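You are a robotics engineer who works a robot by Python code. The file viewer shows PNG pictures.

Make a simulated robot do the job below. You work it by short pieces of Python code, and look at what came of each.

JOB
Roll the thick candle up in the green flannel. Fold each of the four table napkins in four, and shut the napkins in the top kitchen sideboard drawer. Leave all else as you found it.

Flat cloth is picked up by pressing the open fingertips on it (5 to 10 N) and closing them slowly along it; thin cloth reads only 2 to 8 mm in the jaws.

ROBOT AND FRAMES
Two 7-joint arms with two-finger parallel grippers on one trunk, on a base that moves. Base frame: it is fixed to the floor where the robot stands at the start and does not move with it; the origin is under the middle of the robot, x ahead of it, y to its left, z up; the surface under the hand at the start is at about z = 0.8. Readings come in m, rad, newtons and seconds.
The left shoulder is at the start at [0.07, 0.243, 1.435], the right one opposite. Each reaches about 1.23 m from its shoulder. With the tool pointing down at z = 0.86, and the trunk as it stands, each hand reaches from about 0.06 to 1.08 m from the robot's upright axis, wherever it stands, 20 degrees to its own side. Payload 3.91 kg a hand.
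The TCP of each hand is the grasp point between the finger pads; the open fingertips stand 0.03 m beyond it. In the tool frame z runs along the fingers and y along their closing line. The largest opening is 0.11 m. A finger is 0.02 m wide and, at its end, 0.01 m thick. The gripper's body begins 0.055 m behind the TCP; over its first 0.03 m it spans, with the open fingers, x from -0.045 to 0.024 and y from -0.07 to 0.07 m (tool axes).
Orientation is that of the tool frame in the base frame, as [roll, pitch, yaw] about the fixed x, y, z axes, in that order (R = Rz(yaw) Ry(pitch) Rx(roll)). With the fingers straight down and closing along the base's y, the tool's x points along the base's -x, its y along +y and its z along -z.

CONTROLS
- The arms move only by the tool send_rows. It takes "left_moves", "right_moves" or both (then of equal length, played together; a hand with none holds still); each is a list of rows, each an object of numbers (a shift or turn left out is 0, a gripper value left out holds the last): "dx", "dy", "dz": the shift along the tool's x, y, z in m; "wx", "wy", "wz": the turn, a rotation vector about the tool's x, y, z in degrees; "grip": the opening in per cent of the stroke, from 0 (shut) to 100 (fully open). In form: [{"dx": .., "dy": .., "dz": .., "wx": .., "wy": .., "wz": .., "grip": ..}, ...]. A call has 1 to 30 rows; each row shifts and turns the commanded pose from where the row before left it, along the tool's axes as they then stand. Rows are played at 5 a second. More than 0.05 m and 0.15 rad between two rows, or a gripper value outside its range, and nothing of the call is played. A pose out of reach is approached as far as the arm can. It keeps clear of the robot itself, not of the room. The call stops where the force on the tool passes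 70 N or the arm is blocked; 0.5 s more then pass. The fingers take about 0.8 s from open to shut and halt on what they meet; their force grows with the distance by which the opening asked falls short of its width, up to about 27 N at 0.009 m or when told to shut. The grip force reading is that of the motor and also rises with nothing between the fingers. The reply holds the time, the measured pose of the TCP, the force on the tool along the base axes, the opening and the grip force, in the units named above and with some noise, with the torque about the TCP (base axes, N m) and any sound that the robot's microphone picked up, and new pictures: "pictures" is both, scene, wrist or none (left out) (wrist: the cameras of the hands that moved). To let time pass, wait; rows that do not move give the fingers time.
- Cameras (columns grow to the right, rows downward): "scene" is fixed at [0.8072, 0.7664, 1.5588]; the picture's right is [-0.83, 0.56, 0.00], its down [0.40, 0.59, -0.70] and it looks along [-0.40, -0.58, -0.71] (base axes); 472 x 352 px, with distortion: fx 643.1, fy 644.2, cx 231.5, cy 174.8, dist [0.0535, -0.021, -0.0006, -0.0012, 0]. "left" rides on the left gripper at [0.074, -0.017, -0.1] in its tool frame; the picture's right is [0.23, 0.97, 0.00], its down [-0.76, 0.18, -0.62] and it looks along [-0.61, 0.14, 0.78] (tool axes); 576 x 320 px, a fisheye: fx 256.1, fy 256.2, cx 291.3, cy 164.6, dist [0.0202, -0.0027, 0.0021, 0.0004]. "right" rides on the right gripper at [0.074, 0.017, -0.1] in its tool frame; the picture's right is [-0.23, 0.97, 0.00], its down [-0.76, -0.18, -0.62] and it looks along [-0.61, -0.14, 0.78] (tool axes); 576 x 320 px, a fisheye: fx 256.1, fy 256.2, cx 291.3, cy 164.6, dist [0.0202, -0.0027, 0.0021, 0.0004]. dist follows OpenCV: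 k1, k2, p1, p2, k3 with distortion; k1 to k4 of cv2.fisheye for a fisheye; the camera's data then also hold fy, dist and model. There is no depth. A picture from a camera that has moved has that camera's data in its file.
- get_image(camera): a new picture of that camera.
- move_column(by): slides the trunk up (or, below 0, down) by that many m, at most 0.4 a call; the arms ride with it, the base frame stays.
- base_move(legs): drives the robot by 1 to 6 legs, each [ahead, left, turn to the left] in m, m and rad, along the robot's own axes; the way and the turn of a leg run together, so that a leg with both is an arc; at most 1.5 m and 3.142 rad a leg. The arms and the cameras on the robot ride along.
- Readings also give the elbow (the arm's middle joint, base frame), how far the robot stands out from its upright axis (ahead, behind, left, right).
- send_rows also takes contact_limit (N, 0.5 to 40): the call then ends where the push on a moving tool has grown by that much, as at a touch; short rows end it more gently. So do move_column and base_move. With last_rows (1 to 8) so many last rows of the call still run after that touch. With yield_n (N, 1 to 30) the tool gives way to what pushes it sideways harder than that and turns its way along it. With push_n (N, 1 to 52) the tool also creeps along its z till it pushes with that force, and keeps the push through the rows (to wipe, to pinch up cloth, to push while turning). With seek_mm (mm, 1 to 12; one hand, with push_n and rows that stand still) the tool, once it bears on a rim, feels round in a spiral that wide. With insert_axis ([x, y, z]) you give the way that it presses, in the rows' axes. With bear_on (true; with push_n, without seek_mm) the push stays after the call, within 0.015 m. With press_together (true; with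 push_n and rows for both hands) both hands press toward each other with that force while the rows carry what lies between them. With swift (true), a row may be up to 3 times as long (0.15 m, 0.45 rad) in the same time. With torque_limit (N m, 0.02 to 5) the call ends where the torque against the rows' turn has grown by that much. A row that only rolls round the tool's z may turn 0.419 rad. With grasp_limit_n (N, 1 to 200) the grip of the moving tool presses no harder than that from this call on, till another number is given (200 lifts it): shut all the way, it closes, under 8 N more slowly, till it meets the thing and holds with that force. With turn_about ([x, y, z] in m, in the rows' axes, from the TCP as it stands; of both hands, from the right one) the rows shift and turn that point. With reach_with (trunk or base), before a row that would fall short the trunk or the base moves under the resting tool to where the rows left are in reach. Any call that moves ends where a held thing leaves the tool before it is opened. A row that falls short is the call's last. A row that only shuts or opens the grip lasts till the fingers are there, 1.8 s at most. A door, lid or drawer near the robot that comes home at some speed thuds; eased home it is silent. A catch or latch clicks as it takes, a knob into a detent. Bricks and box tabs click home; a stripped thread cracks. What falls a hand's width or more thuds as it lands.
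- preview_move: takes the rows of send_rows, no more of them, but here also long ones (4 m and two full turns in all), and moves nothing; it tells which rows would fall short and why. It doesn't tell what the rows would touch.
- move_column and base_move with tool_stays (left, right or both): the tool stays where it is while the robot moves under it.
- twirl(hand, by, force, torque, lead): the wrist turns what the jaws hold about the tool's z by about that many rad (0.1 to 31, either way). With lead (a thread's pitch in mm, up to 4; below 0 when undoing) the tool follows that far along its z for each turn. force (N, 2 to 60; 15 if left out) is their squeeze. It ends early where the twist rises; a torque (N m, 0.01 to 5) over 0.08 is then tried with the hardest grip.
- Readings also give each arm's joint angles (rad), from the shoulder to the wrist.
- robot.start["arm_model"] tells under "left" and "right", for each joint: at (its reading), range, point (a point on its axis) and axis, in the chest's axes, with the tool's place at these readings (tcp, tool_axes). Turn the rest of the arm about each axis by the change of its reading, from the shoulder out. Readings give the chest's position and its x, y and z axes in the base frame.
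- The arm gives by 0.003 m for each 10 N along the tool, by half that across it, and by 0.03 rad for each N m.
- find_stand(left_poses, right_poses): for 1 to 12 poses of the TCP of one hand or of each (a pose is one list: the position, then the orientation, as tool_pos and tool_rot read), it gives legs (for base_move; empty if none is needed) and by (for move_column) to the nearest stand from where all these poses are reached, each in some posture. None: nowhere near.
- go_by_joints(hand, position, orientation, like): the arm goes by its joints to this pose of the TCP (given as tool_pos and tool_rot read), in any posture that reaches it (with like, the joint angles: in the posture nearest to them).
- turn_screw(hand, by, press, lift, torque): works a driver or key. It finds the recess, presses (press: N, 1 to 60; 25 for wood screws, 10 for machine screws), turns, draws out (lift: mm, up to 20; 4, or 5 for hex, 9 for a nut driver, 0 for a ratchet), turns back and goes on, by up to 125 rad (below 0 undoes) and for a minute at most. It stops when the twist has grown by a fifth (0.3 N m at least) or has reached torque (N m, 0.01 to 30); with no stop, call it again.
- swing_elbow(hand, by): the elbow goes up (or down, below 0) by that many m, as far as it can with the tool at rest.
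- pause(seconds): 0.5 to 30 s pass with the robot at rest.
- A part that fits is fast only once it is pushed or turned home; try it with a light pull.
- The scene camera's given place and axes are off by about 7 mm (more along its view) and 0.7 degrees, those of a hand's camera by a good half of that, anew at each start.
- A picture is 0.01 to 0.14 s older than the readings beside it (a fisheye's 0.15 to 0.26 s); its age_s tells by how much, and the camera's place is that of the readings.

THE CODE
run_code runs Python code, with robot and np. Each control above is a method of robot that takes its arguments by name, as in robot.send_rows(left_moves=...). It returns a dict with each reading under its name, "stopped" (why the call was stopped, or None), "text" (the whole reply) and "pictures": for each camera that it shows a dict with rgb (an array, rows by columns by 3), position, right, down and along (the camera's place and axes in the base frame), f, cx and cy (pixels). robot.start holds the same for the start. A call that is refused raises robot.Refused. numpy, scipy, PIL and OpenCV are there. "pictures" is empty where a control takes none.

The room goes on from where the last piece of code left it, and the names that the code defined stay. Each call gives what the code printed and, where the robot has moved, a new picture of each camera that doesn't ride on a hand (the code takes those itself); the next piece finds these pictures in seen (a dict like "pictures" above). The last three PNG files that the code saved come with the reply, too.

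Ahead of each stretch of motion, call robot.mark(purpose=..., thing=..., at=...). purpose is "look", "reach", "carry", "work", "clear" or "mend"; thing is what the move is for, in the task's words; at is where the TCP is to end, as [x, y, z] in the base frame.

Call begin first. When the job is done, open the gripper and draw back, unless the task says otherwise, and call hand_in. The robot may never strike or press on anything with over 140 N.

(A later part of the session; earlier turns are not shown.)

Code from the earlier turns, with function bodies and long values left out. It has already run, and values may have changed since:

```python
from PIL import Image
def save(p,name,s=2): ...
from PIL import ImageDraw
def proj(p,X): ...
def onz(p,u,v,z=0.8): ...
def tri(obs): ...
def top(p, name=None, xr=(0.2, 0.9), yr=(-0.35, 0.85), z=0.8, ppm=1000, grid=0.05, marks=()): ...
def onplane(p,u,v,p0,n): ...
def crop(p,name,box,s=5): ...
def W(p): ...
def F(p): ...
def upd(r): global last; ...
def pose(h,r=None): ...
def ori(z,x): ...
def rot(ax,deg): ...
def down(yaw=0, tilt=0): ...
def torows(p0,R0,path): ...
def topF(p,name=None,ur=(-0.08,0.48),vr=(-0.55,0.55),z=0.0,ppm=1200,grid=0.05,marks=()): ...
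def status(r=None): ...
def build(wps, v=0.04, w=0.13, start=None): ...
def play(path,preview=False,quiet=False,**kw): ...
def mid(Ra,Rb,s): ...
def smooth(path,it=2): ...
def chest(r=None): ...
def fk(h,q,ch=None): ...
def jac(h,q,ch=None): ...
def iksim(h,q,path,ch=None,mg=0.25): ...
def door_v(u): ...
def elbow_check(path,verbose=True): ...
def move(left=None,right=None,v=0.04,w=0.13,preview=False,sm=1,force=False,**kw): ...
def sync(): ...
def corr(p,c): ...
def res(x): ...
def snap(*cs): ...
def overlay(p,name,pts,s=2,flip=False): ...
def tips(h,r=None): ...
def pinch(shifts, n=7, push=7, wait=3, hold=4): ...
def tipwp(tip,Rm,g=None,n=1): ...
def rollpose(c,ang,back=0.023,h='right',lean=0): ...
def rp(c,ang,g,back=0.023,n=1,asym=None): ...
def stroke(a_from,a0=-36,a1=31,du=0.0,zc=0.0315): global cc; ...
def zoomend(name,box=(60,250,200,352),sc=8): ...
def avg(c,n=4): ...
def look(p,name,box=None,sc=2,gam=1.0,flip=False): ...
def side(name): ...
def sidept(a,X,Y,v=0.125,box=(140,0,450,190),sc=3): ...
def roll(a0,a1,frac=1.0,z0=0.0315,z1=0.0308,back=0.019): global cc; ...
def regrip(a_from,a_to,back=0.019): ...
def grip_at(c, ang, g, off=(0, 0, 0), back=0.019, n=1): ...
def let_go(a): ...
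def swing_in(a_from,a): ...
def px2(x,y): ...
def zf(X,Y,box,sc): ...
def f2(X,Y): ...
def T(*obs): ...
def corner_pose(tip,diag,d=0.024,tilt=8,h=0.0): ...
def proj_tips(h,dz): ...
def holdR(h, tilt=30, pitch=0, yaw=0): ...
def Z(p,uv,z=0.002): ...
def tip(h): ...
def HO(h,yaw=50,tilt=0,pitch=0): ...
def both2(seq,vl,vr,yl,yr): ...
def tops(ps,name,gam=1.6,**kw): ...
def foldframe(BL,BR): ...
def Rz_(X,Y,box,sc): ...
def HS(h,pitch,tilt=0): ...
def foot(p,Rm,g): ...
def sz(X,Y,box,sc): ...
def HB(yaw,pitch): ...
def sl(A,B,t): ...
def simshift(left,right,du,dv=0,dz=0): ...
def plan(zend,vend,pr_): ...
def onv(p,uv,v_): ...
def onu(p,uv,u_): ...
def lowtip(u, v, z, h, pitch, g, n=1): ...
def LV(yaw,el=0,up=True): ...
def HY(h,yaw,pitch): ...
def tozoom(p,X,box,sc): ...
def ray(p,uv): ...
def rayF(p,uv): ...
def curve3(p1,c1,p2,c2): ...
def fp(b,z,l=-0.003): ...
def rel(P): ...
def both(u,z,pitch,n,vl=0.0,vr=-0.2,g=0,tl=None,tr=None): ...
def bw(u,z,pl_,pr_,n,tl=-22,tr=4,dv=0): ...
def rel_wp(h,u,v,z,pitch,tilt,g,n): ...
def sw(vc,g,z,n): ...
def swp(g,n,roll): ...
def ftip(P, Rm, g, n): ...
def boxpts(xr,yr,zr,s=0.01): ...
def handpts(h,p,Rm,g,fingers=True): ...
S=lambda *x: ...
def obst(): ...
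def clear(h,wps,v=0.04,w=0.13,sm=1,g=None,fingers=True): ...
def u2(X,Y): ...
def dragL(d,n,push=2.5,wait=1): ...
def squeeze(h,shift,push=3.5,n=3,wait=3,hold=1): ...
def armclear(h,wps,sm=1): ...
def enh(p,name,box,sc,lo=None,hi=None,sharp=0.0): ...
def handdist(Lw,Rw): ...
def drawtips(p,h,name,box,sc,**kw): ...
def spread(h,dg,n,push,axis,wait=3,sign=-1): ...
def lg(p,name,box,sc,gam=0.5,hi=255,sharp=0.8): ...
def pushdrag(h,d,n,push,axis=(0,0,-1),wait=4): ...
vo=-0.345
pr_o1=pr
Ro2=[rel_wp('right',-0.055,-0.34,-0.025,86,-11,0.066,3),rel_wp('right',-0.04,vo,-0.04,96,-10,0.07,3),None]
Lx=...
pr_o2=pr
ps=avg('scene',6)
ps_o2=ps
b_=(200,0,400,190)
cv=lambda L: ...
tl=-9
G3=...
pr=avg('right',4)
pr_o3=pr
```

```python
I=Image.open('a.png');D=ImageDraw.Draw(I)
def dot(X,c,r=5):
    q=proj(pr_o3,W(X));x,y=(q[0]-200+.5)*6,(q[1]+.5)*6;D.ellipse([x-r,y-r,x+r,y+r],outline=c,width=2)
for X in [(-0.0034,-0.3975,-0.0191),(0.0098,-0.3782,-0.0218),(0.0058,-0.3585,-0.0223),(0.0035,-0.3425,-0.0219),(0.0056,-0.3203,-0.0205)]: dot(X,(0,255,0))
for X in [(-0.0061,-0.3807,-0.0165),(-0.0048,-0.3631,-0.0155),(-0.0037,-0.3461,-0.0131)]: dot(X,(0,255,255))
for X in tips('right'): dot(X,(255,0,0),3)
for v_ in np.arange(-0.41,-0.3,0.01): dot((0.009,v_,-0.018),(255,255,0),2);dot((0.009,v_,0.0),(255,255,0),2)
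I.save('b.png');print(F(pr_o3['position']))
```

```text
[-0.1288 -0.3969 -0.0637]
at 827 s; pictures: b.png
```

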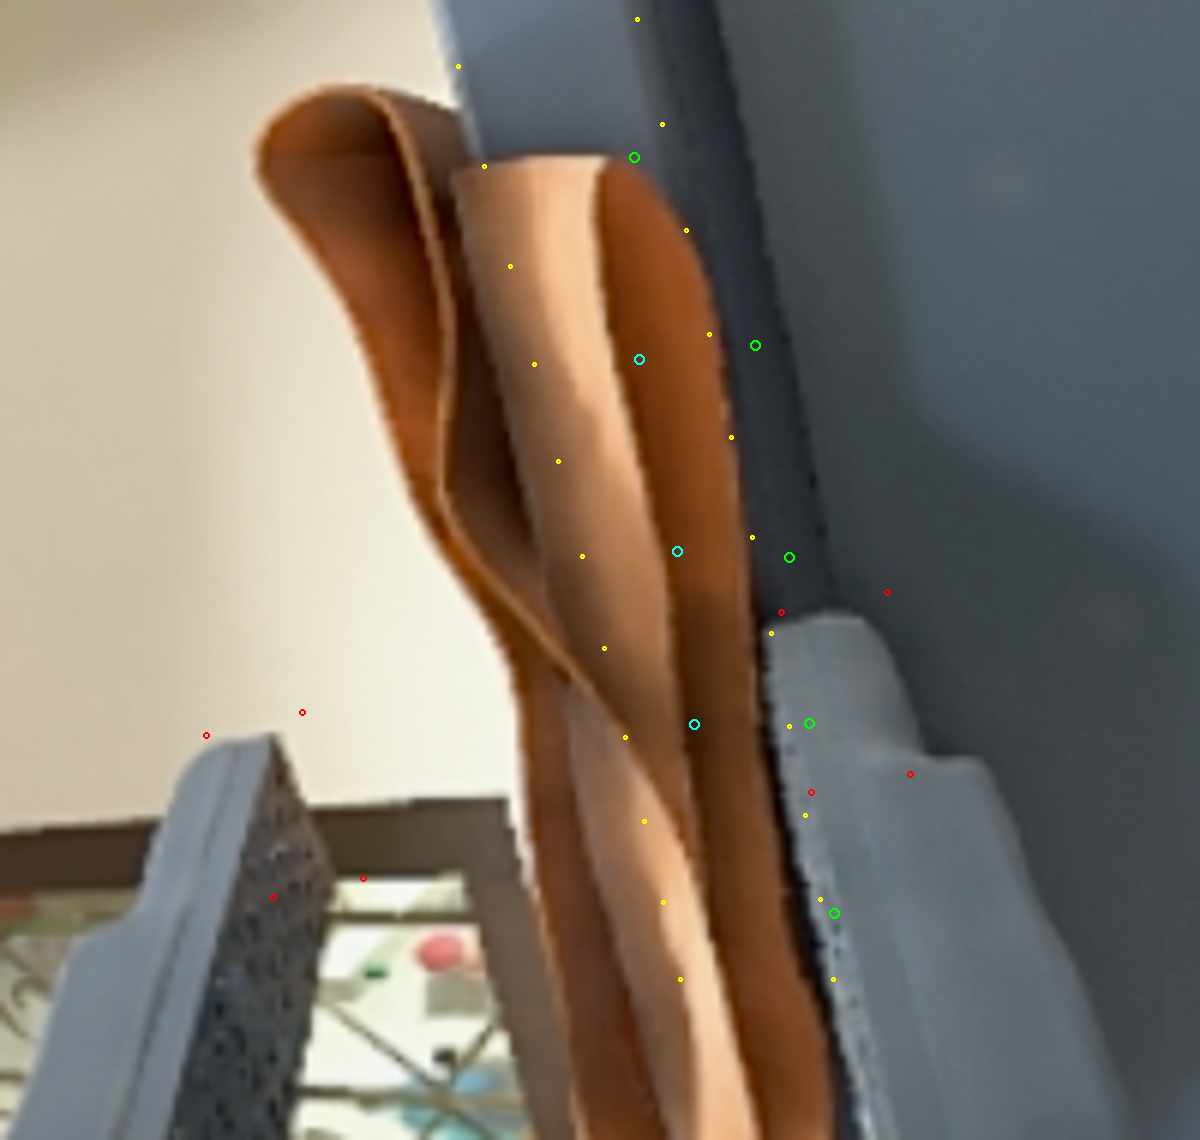

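```python
G4=[rel_wp('right',0.0015,vo,-0.015,108,tl,0.04,2),rel_wp('right',0.003,vo,-0.007,102,tl,0.028,2)]
move(right=G4,contact_limit=8,sm=0)
pr=avg('right',4);pr_o4=pr;look(pr,'a.png',box=(200,0,400,190),sc=6,gam=0.7)
```

```text
["right joints allow a turn about the tool's z of: [2.094, -4.363]", 'stops so far: 1']
t 828.3 stopped None
left p [-0.1104  0.231   0.0865] z [ 0.49  0.14 -0.86] x [-0.07  0.99  0.12] gap 0.0748 gf 0.0 F [0.1 0.  0.3] elb [-0.28  0.69  0.37] q [ 0.82  0.85 -1.66  2.22  0.24 -1.5   0.01]
right p [-0.0288 -0.3404  0.0006] z [ 0.97 -0.16  0.2 ] x [-0.16 -0.99 -0.03] gap 0.0284 gf 0.0 F [ 0.1  1.7 -1.6] elb [-0.65 -0.45  0.17] q [-0.26  0.54 -0.33  1.64 -1.96 -0.75  0.88]
at 828 s; pictures: scene, a.png
```

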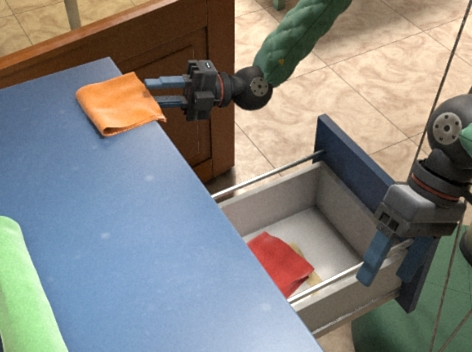

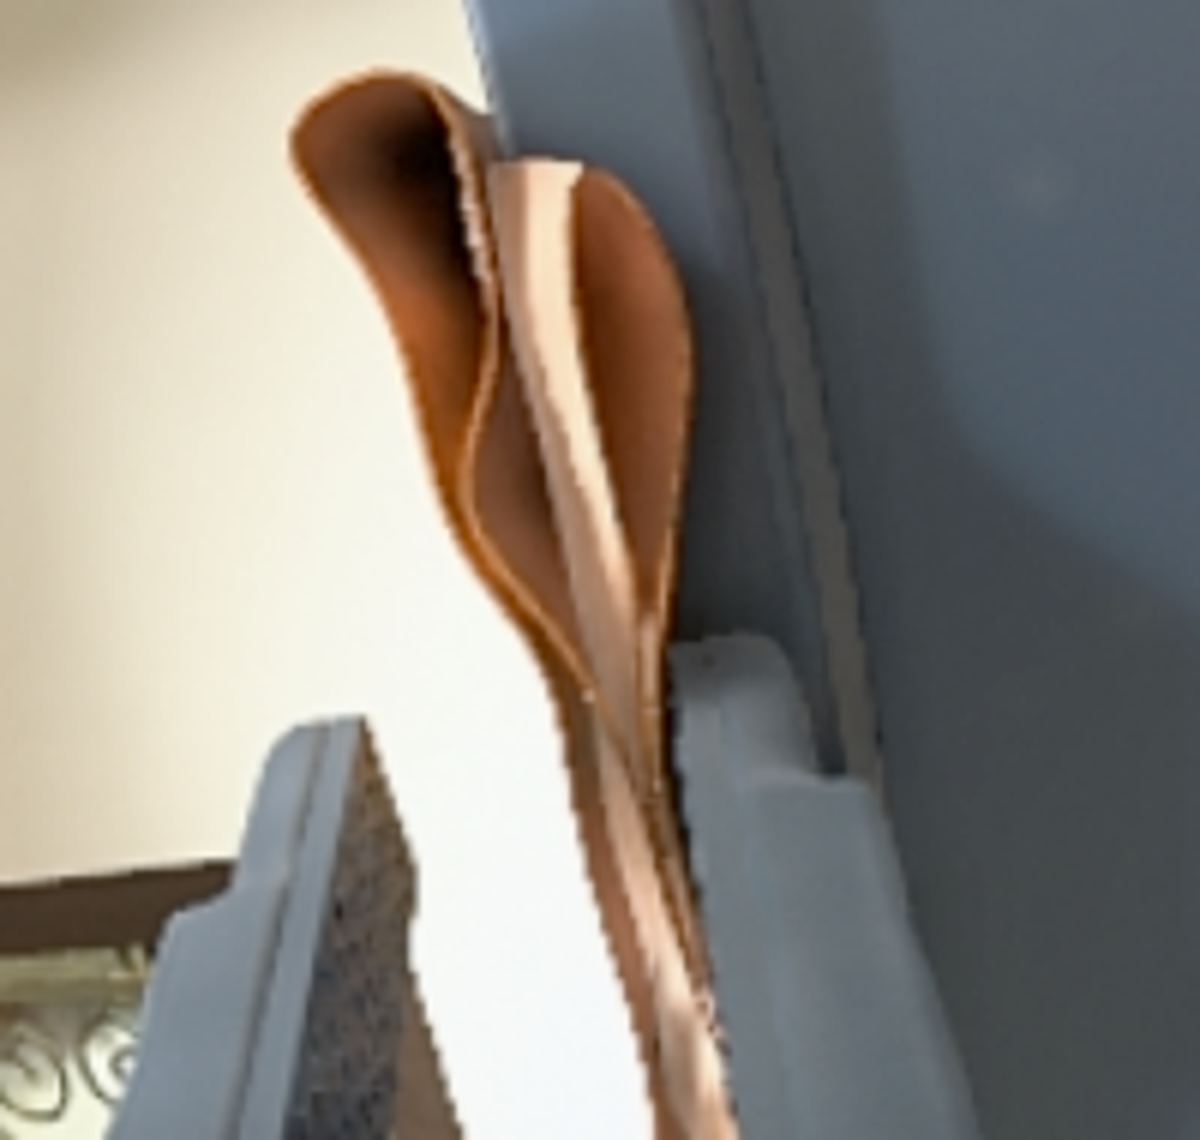

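```python
G5=[rel_wp('right',0.0052,vo,-0.001,92,tl,0.013,2),rel_wp('right',0.0062,vo,0.002,86,tl,0.0,3)]
move(right=G5,contact_limit=8)
pr=avg('right',4);pr_o5=pr;look(pr,'a.png',box=(200,0,400,190),sc=6,gam=0.7)
vd=0.0
Co=[tipwp((0.008,vo,0.04),HS('right',74,-9),None,3),tipwp((-0.012,-0.32,0.095),HS('right',58,-9),None,3),tipwp((-0.06,-0.18,0.09),HS('right',44,-5),None,4),tipwp((-0.07,vd,0.03),HS('right',34,0),None,5)]
armclear('right',Co);handdist([None]*4,Co);move(right=Co,preview=True)
```

```text
["right joints allow a turn about the tool's z of: [2.618, -3.491]", 'stops so far: 1']
t 829.7 stopped None
left p [-0.1101  0.2314  0.0862] z [ 0.49  0.14 -0.86] x [-0.07  0.99  0.12] gap 0.0748 gf 0.0 F [-0.   0.2  0.5] elb [-0.28  0.69  0.37] q [ 0.82  0.85 -1.66  2.22  0.24 -1.5   0.01]
right p [-0.0242 -0.3399  0.0046] z [ 0.99 -0.15 -0.07] x [-0.15 -0.99  0.01] gap 0.0033 gf 27.5 F [-0.1  1.7 -0.7] elb [-0.69 -0.4   0.16] q [-0.33  0.42 -0.14  1.77 -1.56 -0.39  0.38]
right forearm [0.127, 0.145, 0.165, 0.187, 0.211, 0.227, 0.227, 0.221, 0.218, 0.212, 0.199, 0.182, 0.167, 0.153, 0.141] worst [-0.268 -0.162 -0.022]
hands [0.44 0.43 0.42 0.41 0.39 0.38 0.35 0.32 0.29 0.26 0.22 0.19 0.16 0.13 0.1 ]
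   right elbow clearance 0.27 at [-0.61 -0.56  0.24] end [-0.53 -0.36  0.12] minz 0.12 q_end [ 0.02  0.38 -0.74  2.07 -0.14 -1.42 -0.74] least margin j4 0.29
15 rows: every row is in reach
at 830 s; pictures: scene, a.png
```

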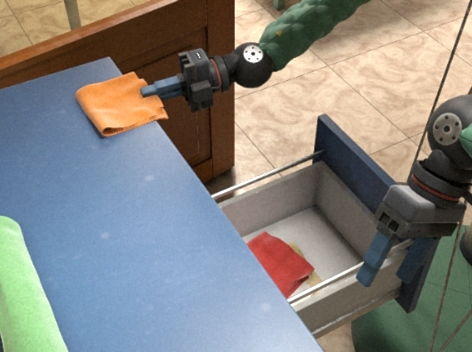

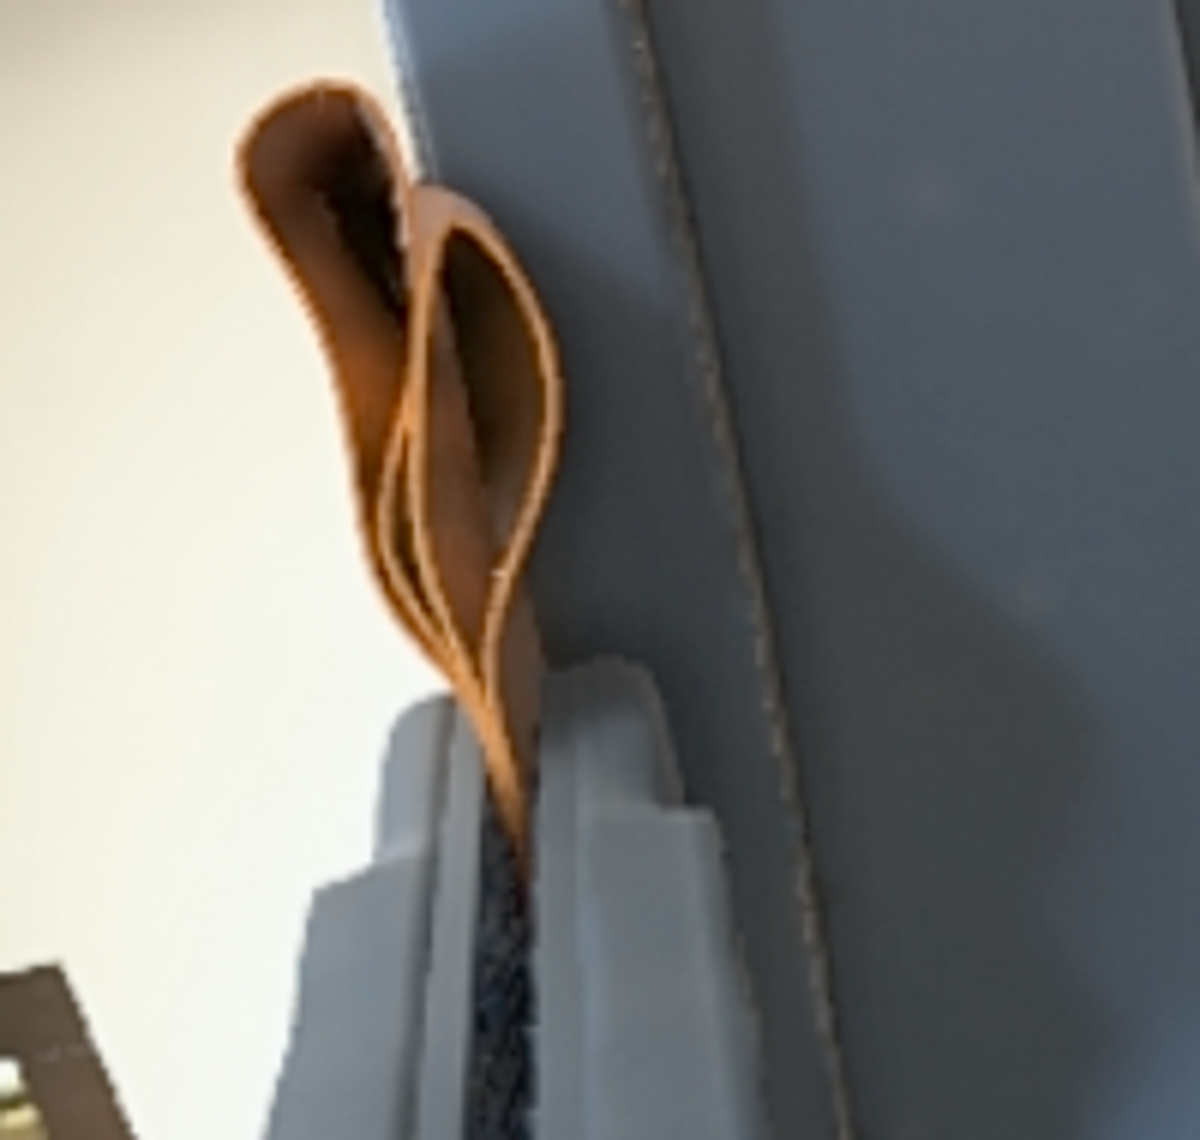

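```python
robot.mark(purpose='carry',thing='orange napkin into the top drawer',at=list(W((-0.115,-0.01,-0.16))))
move(right=Co,quiet=True)
upd(robot.swing_elbow(hand='right',by=0.17));sync();status()
pr=avg('right',3);pl=avg('left',3);ps=avg('scene',3);pr_o6=pr;pl_o6=pl;ps_o6=ps
look(pr,'a.png',sc=2,gam=0.9);look(pl,'b.png',sc=2,gam=0.9);look(ps,'c.png',box=(190,100,450,340),sc=4,gam=1.0)
```

```text
["right joints allow a turn about the tool's z of: [1.396, -3.84]", 'stops so far: 1']
t 835.9 stopped None
left p [-0.1096  0.2317  0.0858] z [ 0.49  0.14 -0.86] x [-0.07  0.99  0.12] gap 0.0748 gf 0.0 F [ 0.1 -0.1  0.7] elb [-0.28  0.69  0.37] q [ 0.82  0.85 -1.66  2.22  0.23 -1.5   0.01]
right p [-0.0851  0.0007  0.0556] z [ 0.56 -0.   -0.83] x [-0. -1. -0.] gap 0.0031 gf 26.7 F [-0.2  1.5 -0.3] elb [-0.27 -0.49  0.3 ] q [ 0.72  0.67 -1.57  2.1   0.12 -1.43 -0.01]
at 836 s; pictures: scene, a.png, b.png, c.png
```

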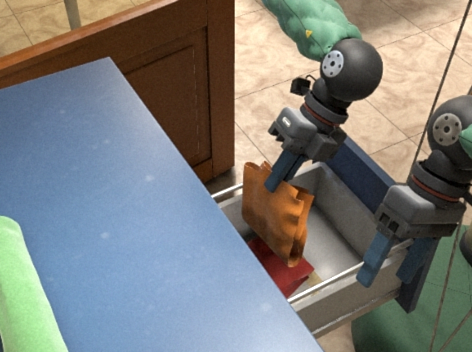

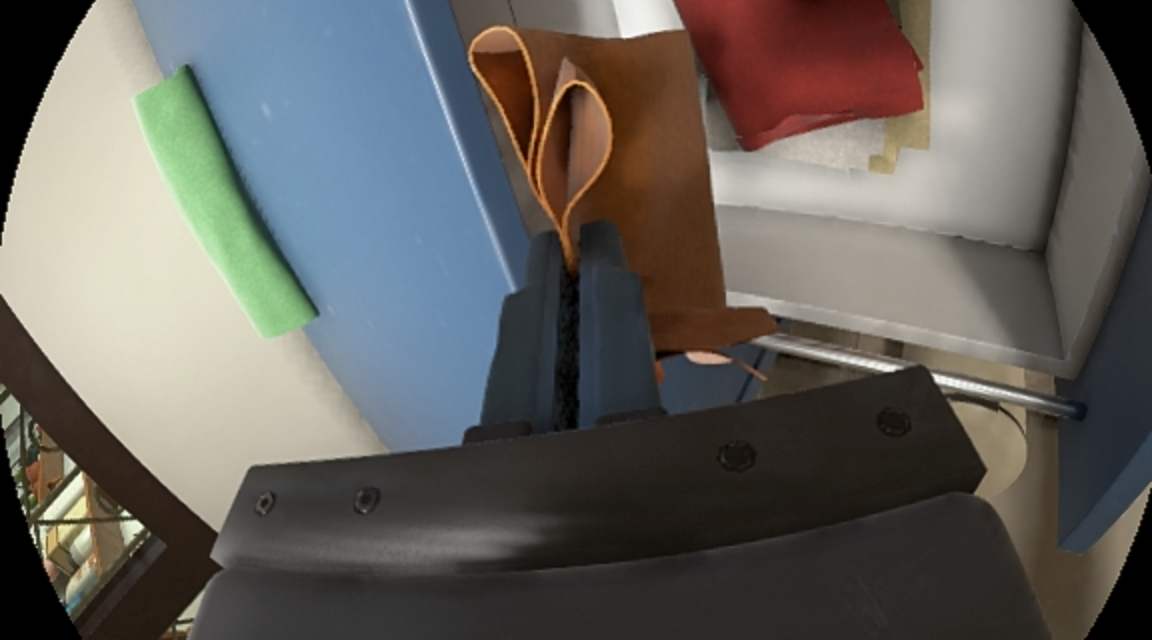

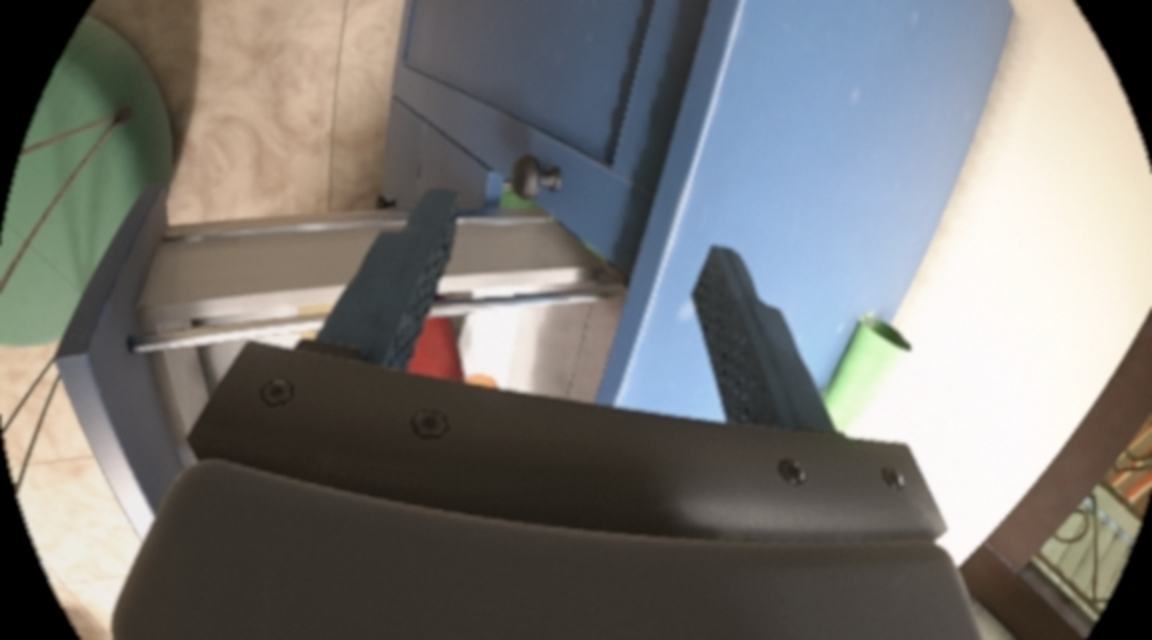

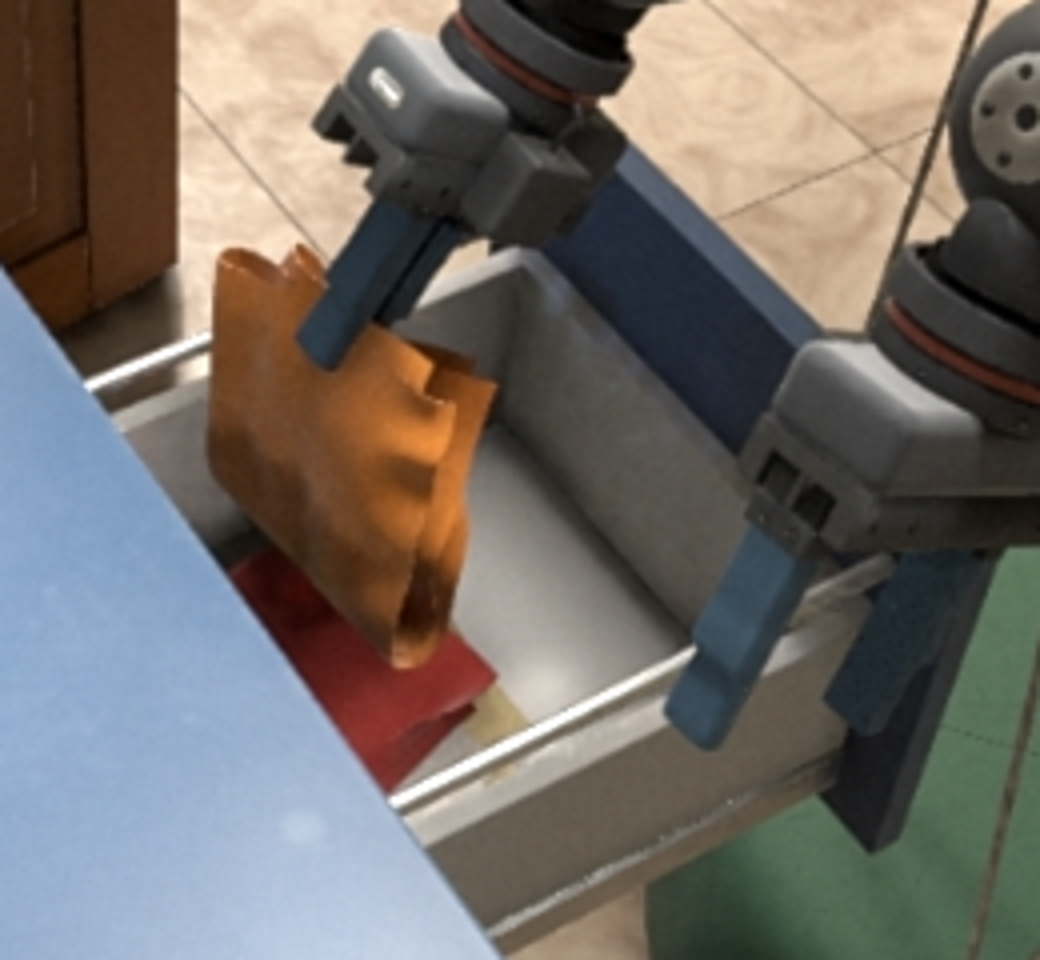

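```python
vs=0.012
Do=[tipwp((-0.04,0.006,-0.045),HS('right',41),None,3),tipwp((-0.014,vs,-0.093),HS('right',46),None,2),tipwp((-0.032,vs,-0.13),HS('right',43),None,2),tipwp((-0.07,vs,-0.143),HS('right',38),None,2),tipwp((-0.086,vs,-0.148),HS('right',35),None,1)]
clear('right',Do);armclear('right',Do);handdist([None]*5,Do)
move(right=Do)
pr=avg('right',3);ps=avg('scene',3);pr_o7=pr;ps_o7=ps
look(pr,'a.png',box=(180,0,480,230),sc=5,gam=0.8);look(ps,'c.png',box=(235,205,345,315),sc=9,gam=0.9)
```

```text
right clear [0.056, 0.046, 0.04, 0.042, 0.039, 0.037, 0.039, 0.037, 0.028, 0.023] worst at [-0.268  0.01  -0.022]
right forearm [0.178, 0.152, 0.127, 0.104, 0.085, 0.07, 0.058, 0.05, 0.044, 0.041] worst [-0.268 -0.041 -0.022]
hands [0.1  0.11 0.11 0.12 0.12 0.12 0.12 0.12 0.12 0.12]
   ["right joints allow a turn about the tool's z of: [3.84, -3.84]", 'stops so far: 1']
t 838.4 stopped None
left p [-0.1101  0.2319  0.0861] z [ 0.49  0.14 -0.86] x [-0.07  0.99  0.12] gap 0.0748 gf 0.1 F [0.1 0.1 0.6] elb [-0.28  0.69  0.37] q [ 0.82  0.85 -1.66  2.22  0.23 -1.5   0.01]
right p [-0.1035  0.011  -0.1237] z [ 0.57 -0.   -0.82] x [-0. -1.  0.] gap 0.0031 gf 27.2 F [-0.1  1.3 -0.3] elb [-0.3  -0.44  0.24] q [ 0.58  0.56 -1.65  1.76 -0.09 -1.2   0.1 ]
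at 839 s; pictures: scene, a.png, c.png
```

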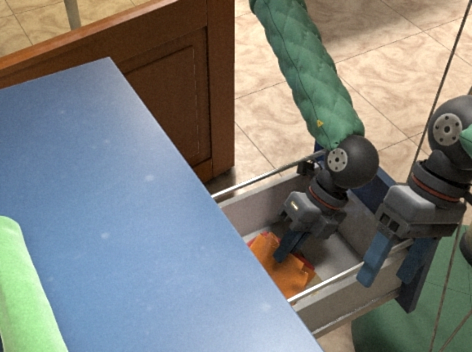

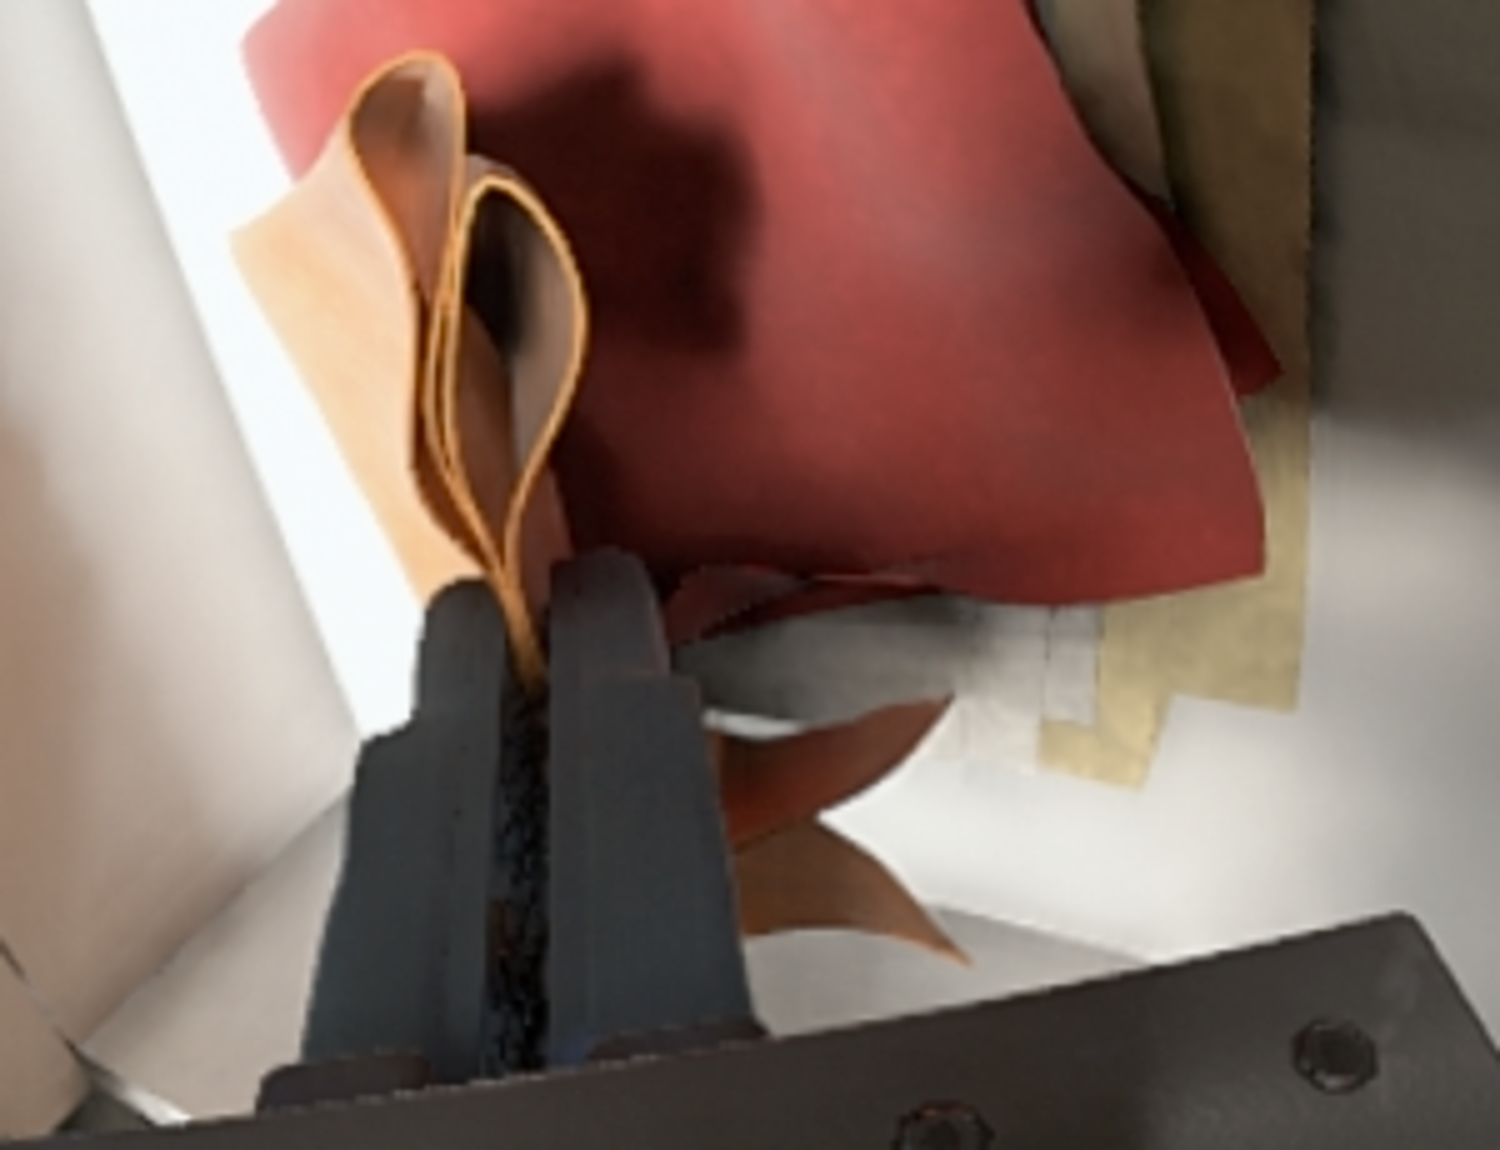

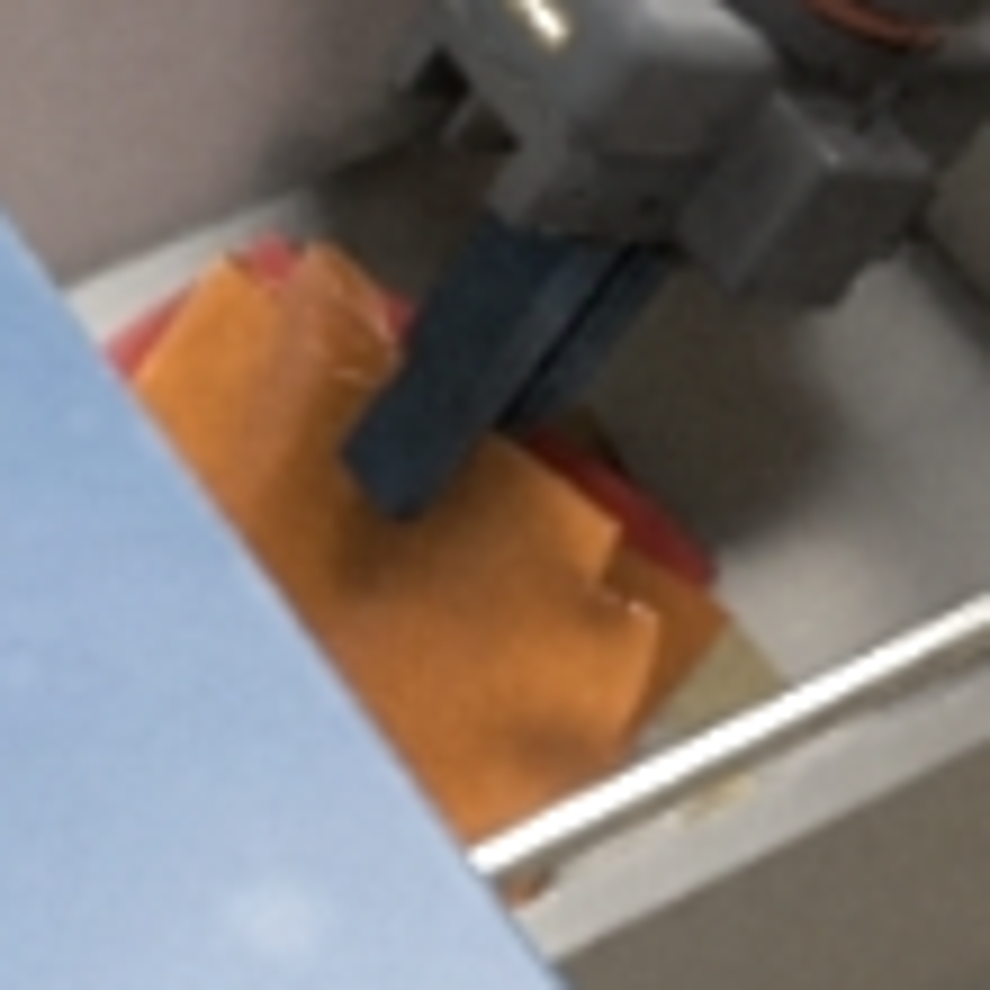

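```python
b_=(180,0,480,230);bs=(235,205,345,315)
T((pr,sz(970,965,b_,5)),(ps,sz(730,615,bs,9)))
g_=tip('right')+[-0.008,0.01,0.012];print(g_)
o_,d_=rayF(pr,sz(950,697,b_,5))
for s_ in np.arange(0.14,0.25,0.01):
    q=o_+s_*d_;u_=proj(ps,W(q));print(q.round(3),round(float(np.linalg.norm(q-g_)),3),'scene',round((u_[0]-235+.5)*9),round((u_[1]-205+.5)*9))
print('spine',Z(pr,sz(232,235,b_,5),-0.195).round(3))
```

```text
[-0.128   0.06   -0.1563] [[np.float64(-1.8), np.float64(-1.6)], [np.float64(0.9), np.float64(-0.1)]]
[-0.0943  0.021  -0.1363]
[-0.128  0.019 -0.156] 0.039 scene 623 466
[-0.125  0.025 -0.164] 0.041 scene 623 516
[-0.122  0.031 -0.171] 0.045 scene 622 566
[-0.118  0.037 -0.179] 0.051 scene 622 617
[-0.115  0.043 -0.186] 0.058 scene 622 667
[-0.112  0.048 -0.194] 0.066 scene 622 717
[-0.109  0.054 -0.201] 0.074 scene 621 767
[-0.105  0.06  -0.209] 0.083 scene 621 817
[-0.102  0.066 -0.216] 0.092 scene 621 867
[-0.099  0.071 -0.224] 0.101 scene 621 917
[-0.096  0.077 -0.231] 0.11 scene 621 967
spine [ 0.011 -0.027 -0.195]
at 839 s; pictures: none, as the robot has not moved
```

```python
def HR(yaw,pitch,tilt): return rot([0,0,1],yaw)@HS('right',pitch,tilt)
Do2=[tipwp((-0.09,0.012,-0.166),HR(0,33,-3),None,2),tipwp((-0.092,-0.005,-0.175),HR(2,31,-6),None,2),tipwp((-0.094,-0.016,-0.183),HR(3,29,-9),None,2),tipwp((-0.097,-0.019,-0.187),HR(4,27,-9),None,1)]
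clear('right',Do2);armclear('right',Do2);handdist([None]*4,Do2)
move(right=Do2)
pr=avg('right',3);ps=avg('scene',3);pr_o8=pr;ps_o8=ps
look(pr,'a.png',box=(180,0,480,230),sc=5,gam=0.8);look(ps,'c.png',box=(235,205,345,315),sc=9,gam=0.9)
```

```text
right clear [0.019, 0.017, 0.017, 0.018, 0.019, 0.02, 0.019] worst at [-0.268  0.02  -0.022]
right forearm [0.036, 0.032, 0.03, 0.03, 0.029, 0.03, 0.031] worst [-0.268 -0.041 -0.022]
hands [0.12 0.12 0.12 0.13 0.13 0.13 0.14]
   ["right joints allow a turn about the tool's z of: [4.189, -3.665]", 'stops so far: 1']
t 841.8 stopped None
left p [-0.1099  0.232   0.086 ] z [ 0.49  0.14 -0.86] x [-0.07  0.99  0.12] gap 0.0748 gf 0.0 F [0.1 0.1 0.7] elb [-0.28  0.69  0.37] q [ 0.82  0.85 -1.66  2.22  0.23 -1.5   0.01]
right p [-0.1109 -0.0155 -0.1605] z [ 0.46 -0.12 -0.88] x [-0.   -0.99  0.14] gap 0.0031 gf 26.8 F [-0.1  1.6 -0.1] elb [-0.3  -0.43  0.23] q [ 0.6   0.55 -1.67  1.69  0.07 -1.26 -0.01]
at 842 s; pictures: scene, a.png, c.png
```

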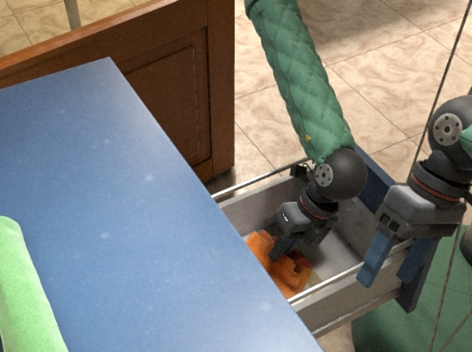

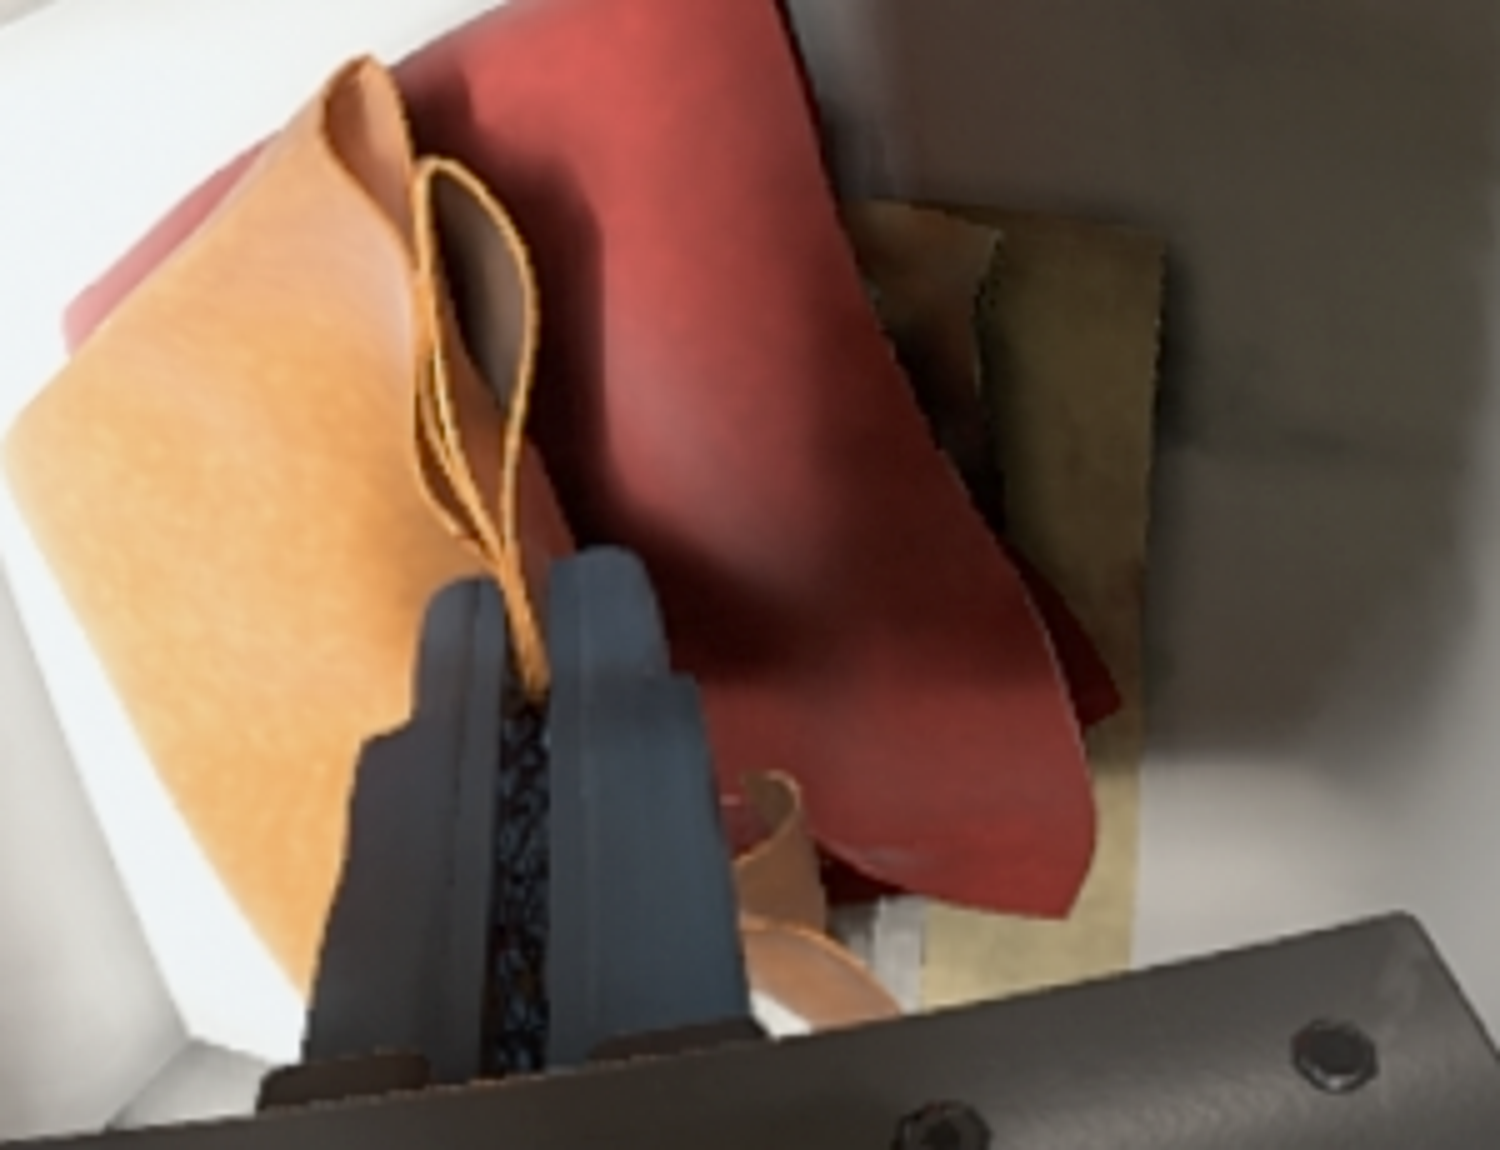

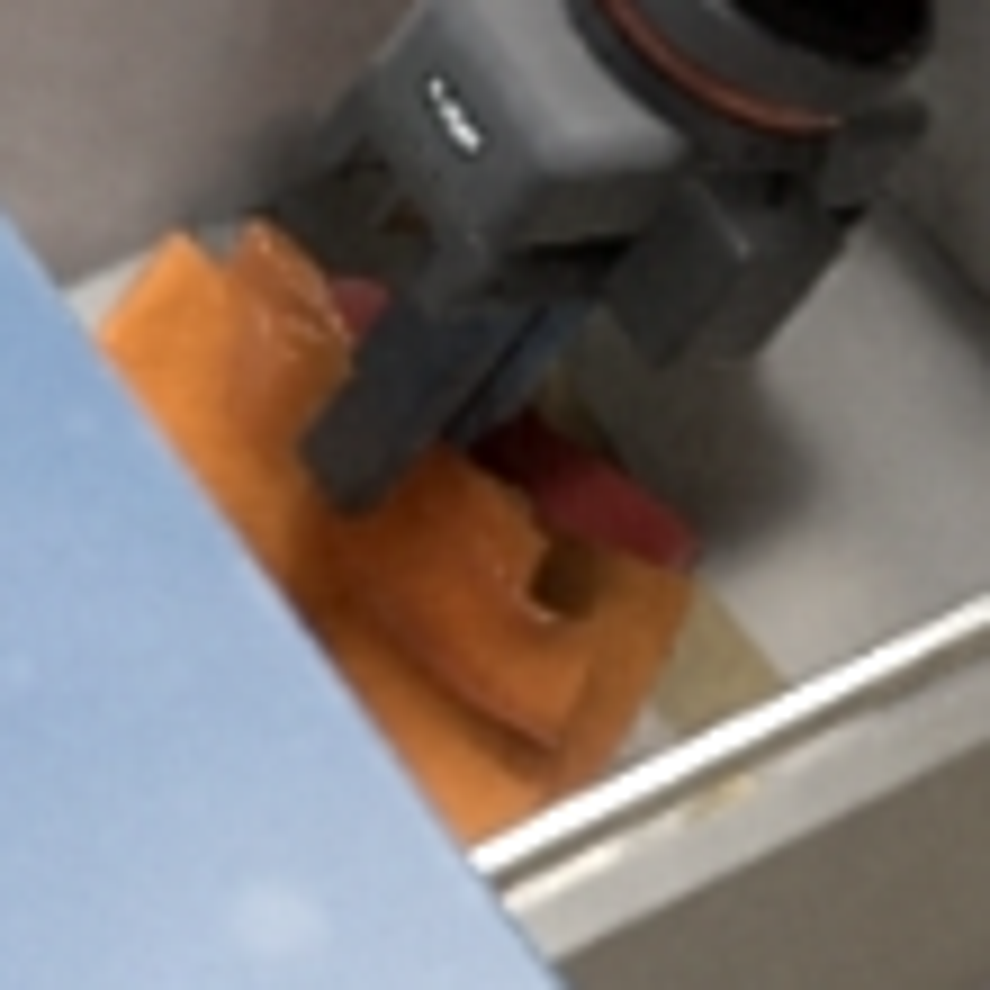

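```python
Do3=[tipwp((-0.075,-0.012,-0.15),HR(2,33,-6),None,2),tipwp((-0.035,-0.005,-0.10),HR(0,42,-2),None,3),tipwp((-0.016,-0.006,-0.078),HR(0,46,0),None,2),tipwp((-0.018,-0.006,-0.10),HR(0,46,0),None,2),tipwp((-0.04,0.002,-0.13),HR(1,43,0),None,2),tipwp((-0.078,0.02,-0.142),HR(4,37,0),None,2),tipwp((-0.096,0.028,-0.152),HR(6,32,0),None,2)]
clear('right',Do3);armclear('right',Do3);handdist([None]*7,Do3)
robot.mark(purpose='mend',thing='orange napkin: land it anew without the corner tucked under',at=list(W((-0.115,-0.012,-0.16))))
move(right=Do3)
pr=avg('right',3);ps=avg('scene',3);pr_o9=pr;ps_o9=ps
look(pr,'a.png',box=(180,0,480,230),sc=5,gam=0.8);look(ps,'c.png',box=(235,205,345,315),sc=9,gam=0.9)
pl=avg('left',3);pl_o9=pl;look(pl,'b.png',box=(130,110,330,220),sc=7,gam=0.8)
```

```text
right clear [0.021, 0.027, 0.034, 0.042, 0.044, 0.043, 0.043, 0.039, 0.037, 0.031, 0.028, 0.032, 0.027, 0.025, 0.026] worst at [-0.177 -0.118 -0.078]
right forearm [0.042, 0.051, 0.061, 0.071, 0.08, 0.088, 0.09, 0.085, 0.076, 0.065, 0.054, 0.048, 0.045, 0.044, 0.044] worst [-0.268 -0.041 -0.022]
hands [0.13 0.13 0.13 0.13 0.13 0.13 0.13 0.13 0.14 0.14 0.13 0.13 0.13 0.12 0.12]
   ["right joints allow a turn about the tool's z of: [3.84, -3.84]", 'stops so far: 1']
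t 845.4 stopped None
left p [-0.1099  0.232   0.086 ] z [ 0.49  0.14 -0.86] x [-0.07  0.99  0.12] gap 0.0748 gf 0.1 F [0.2 0.  0.5] elb [-0.28  0.69  0.37] q [ 0.82  0.85 -1.66  2.22  0.23 -1.5   0.01]
right p [-0.1128  0.0265 -0.1267] z [ 0.53  0.05 -0.85] x [ 0.1  -0.99  0.  ] gap 0.0031 gf 26.8 F [-0.3  0.8 -0.2] elb [-0.29 -0.44  0.24] q [ 0.61  0.56 -1.69  1.77 -0.03 -1.16  0.02]
at 846 s; pictures: scene, a.png, c.png, b.png
```

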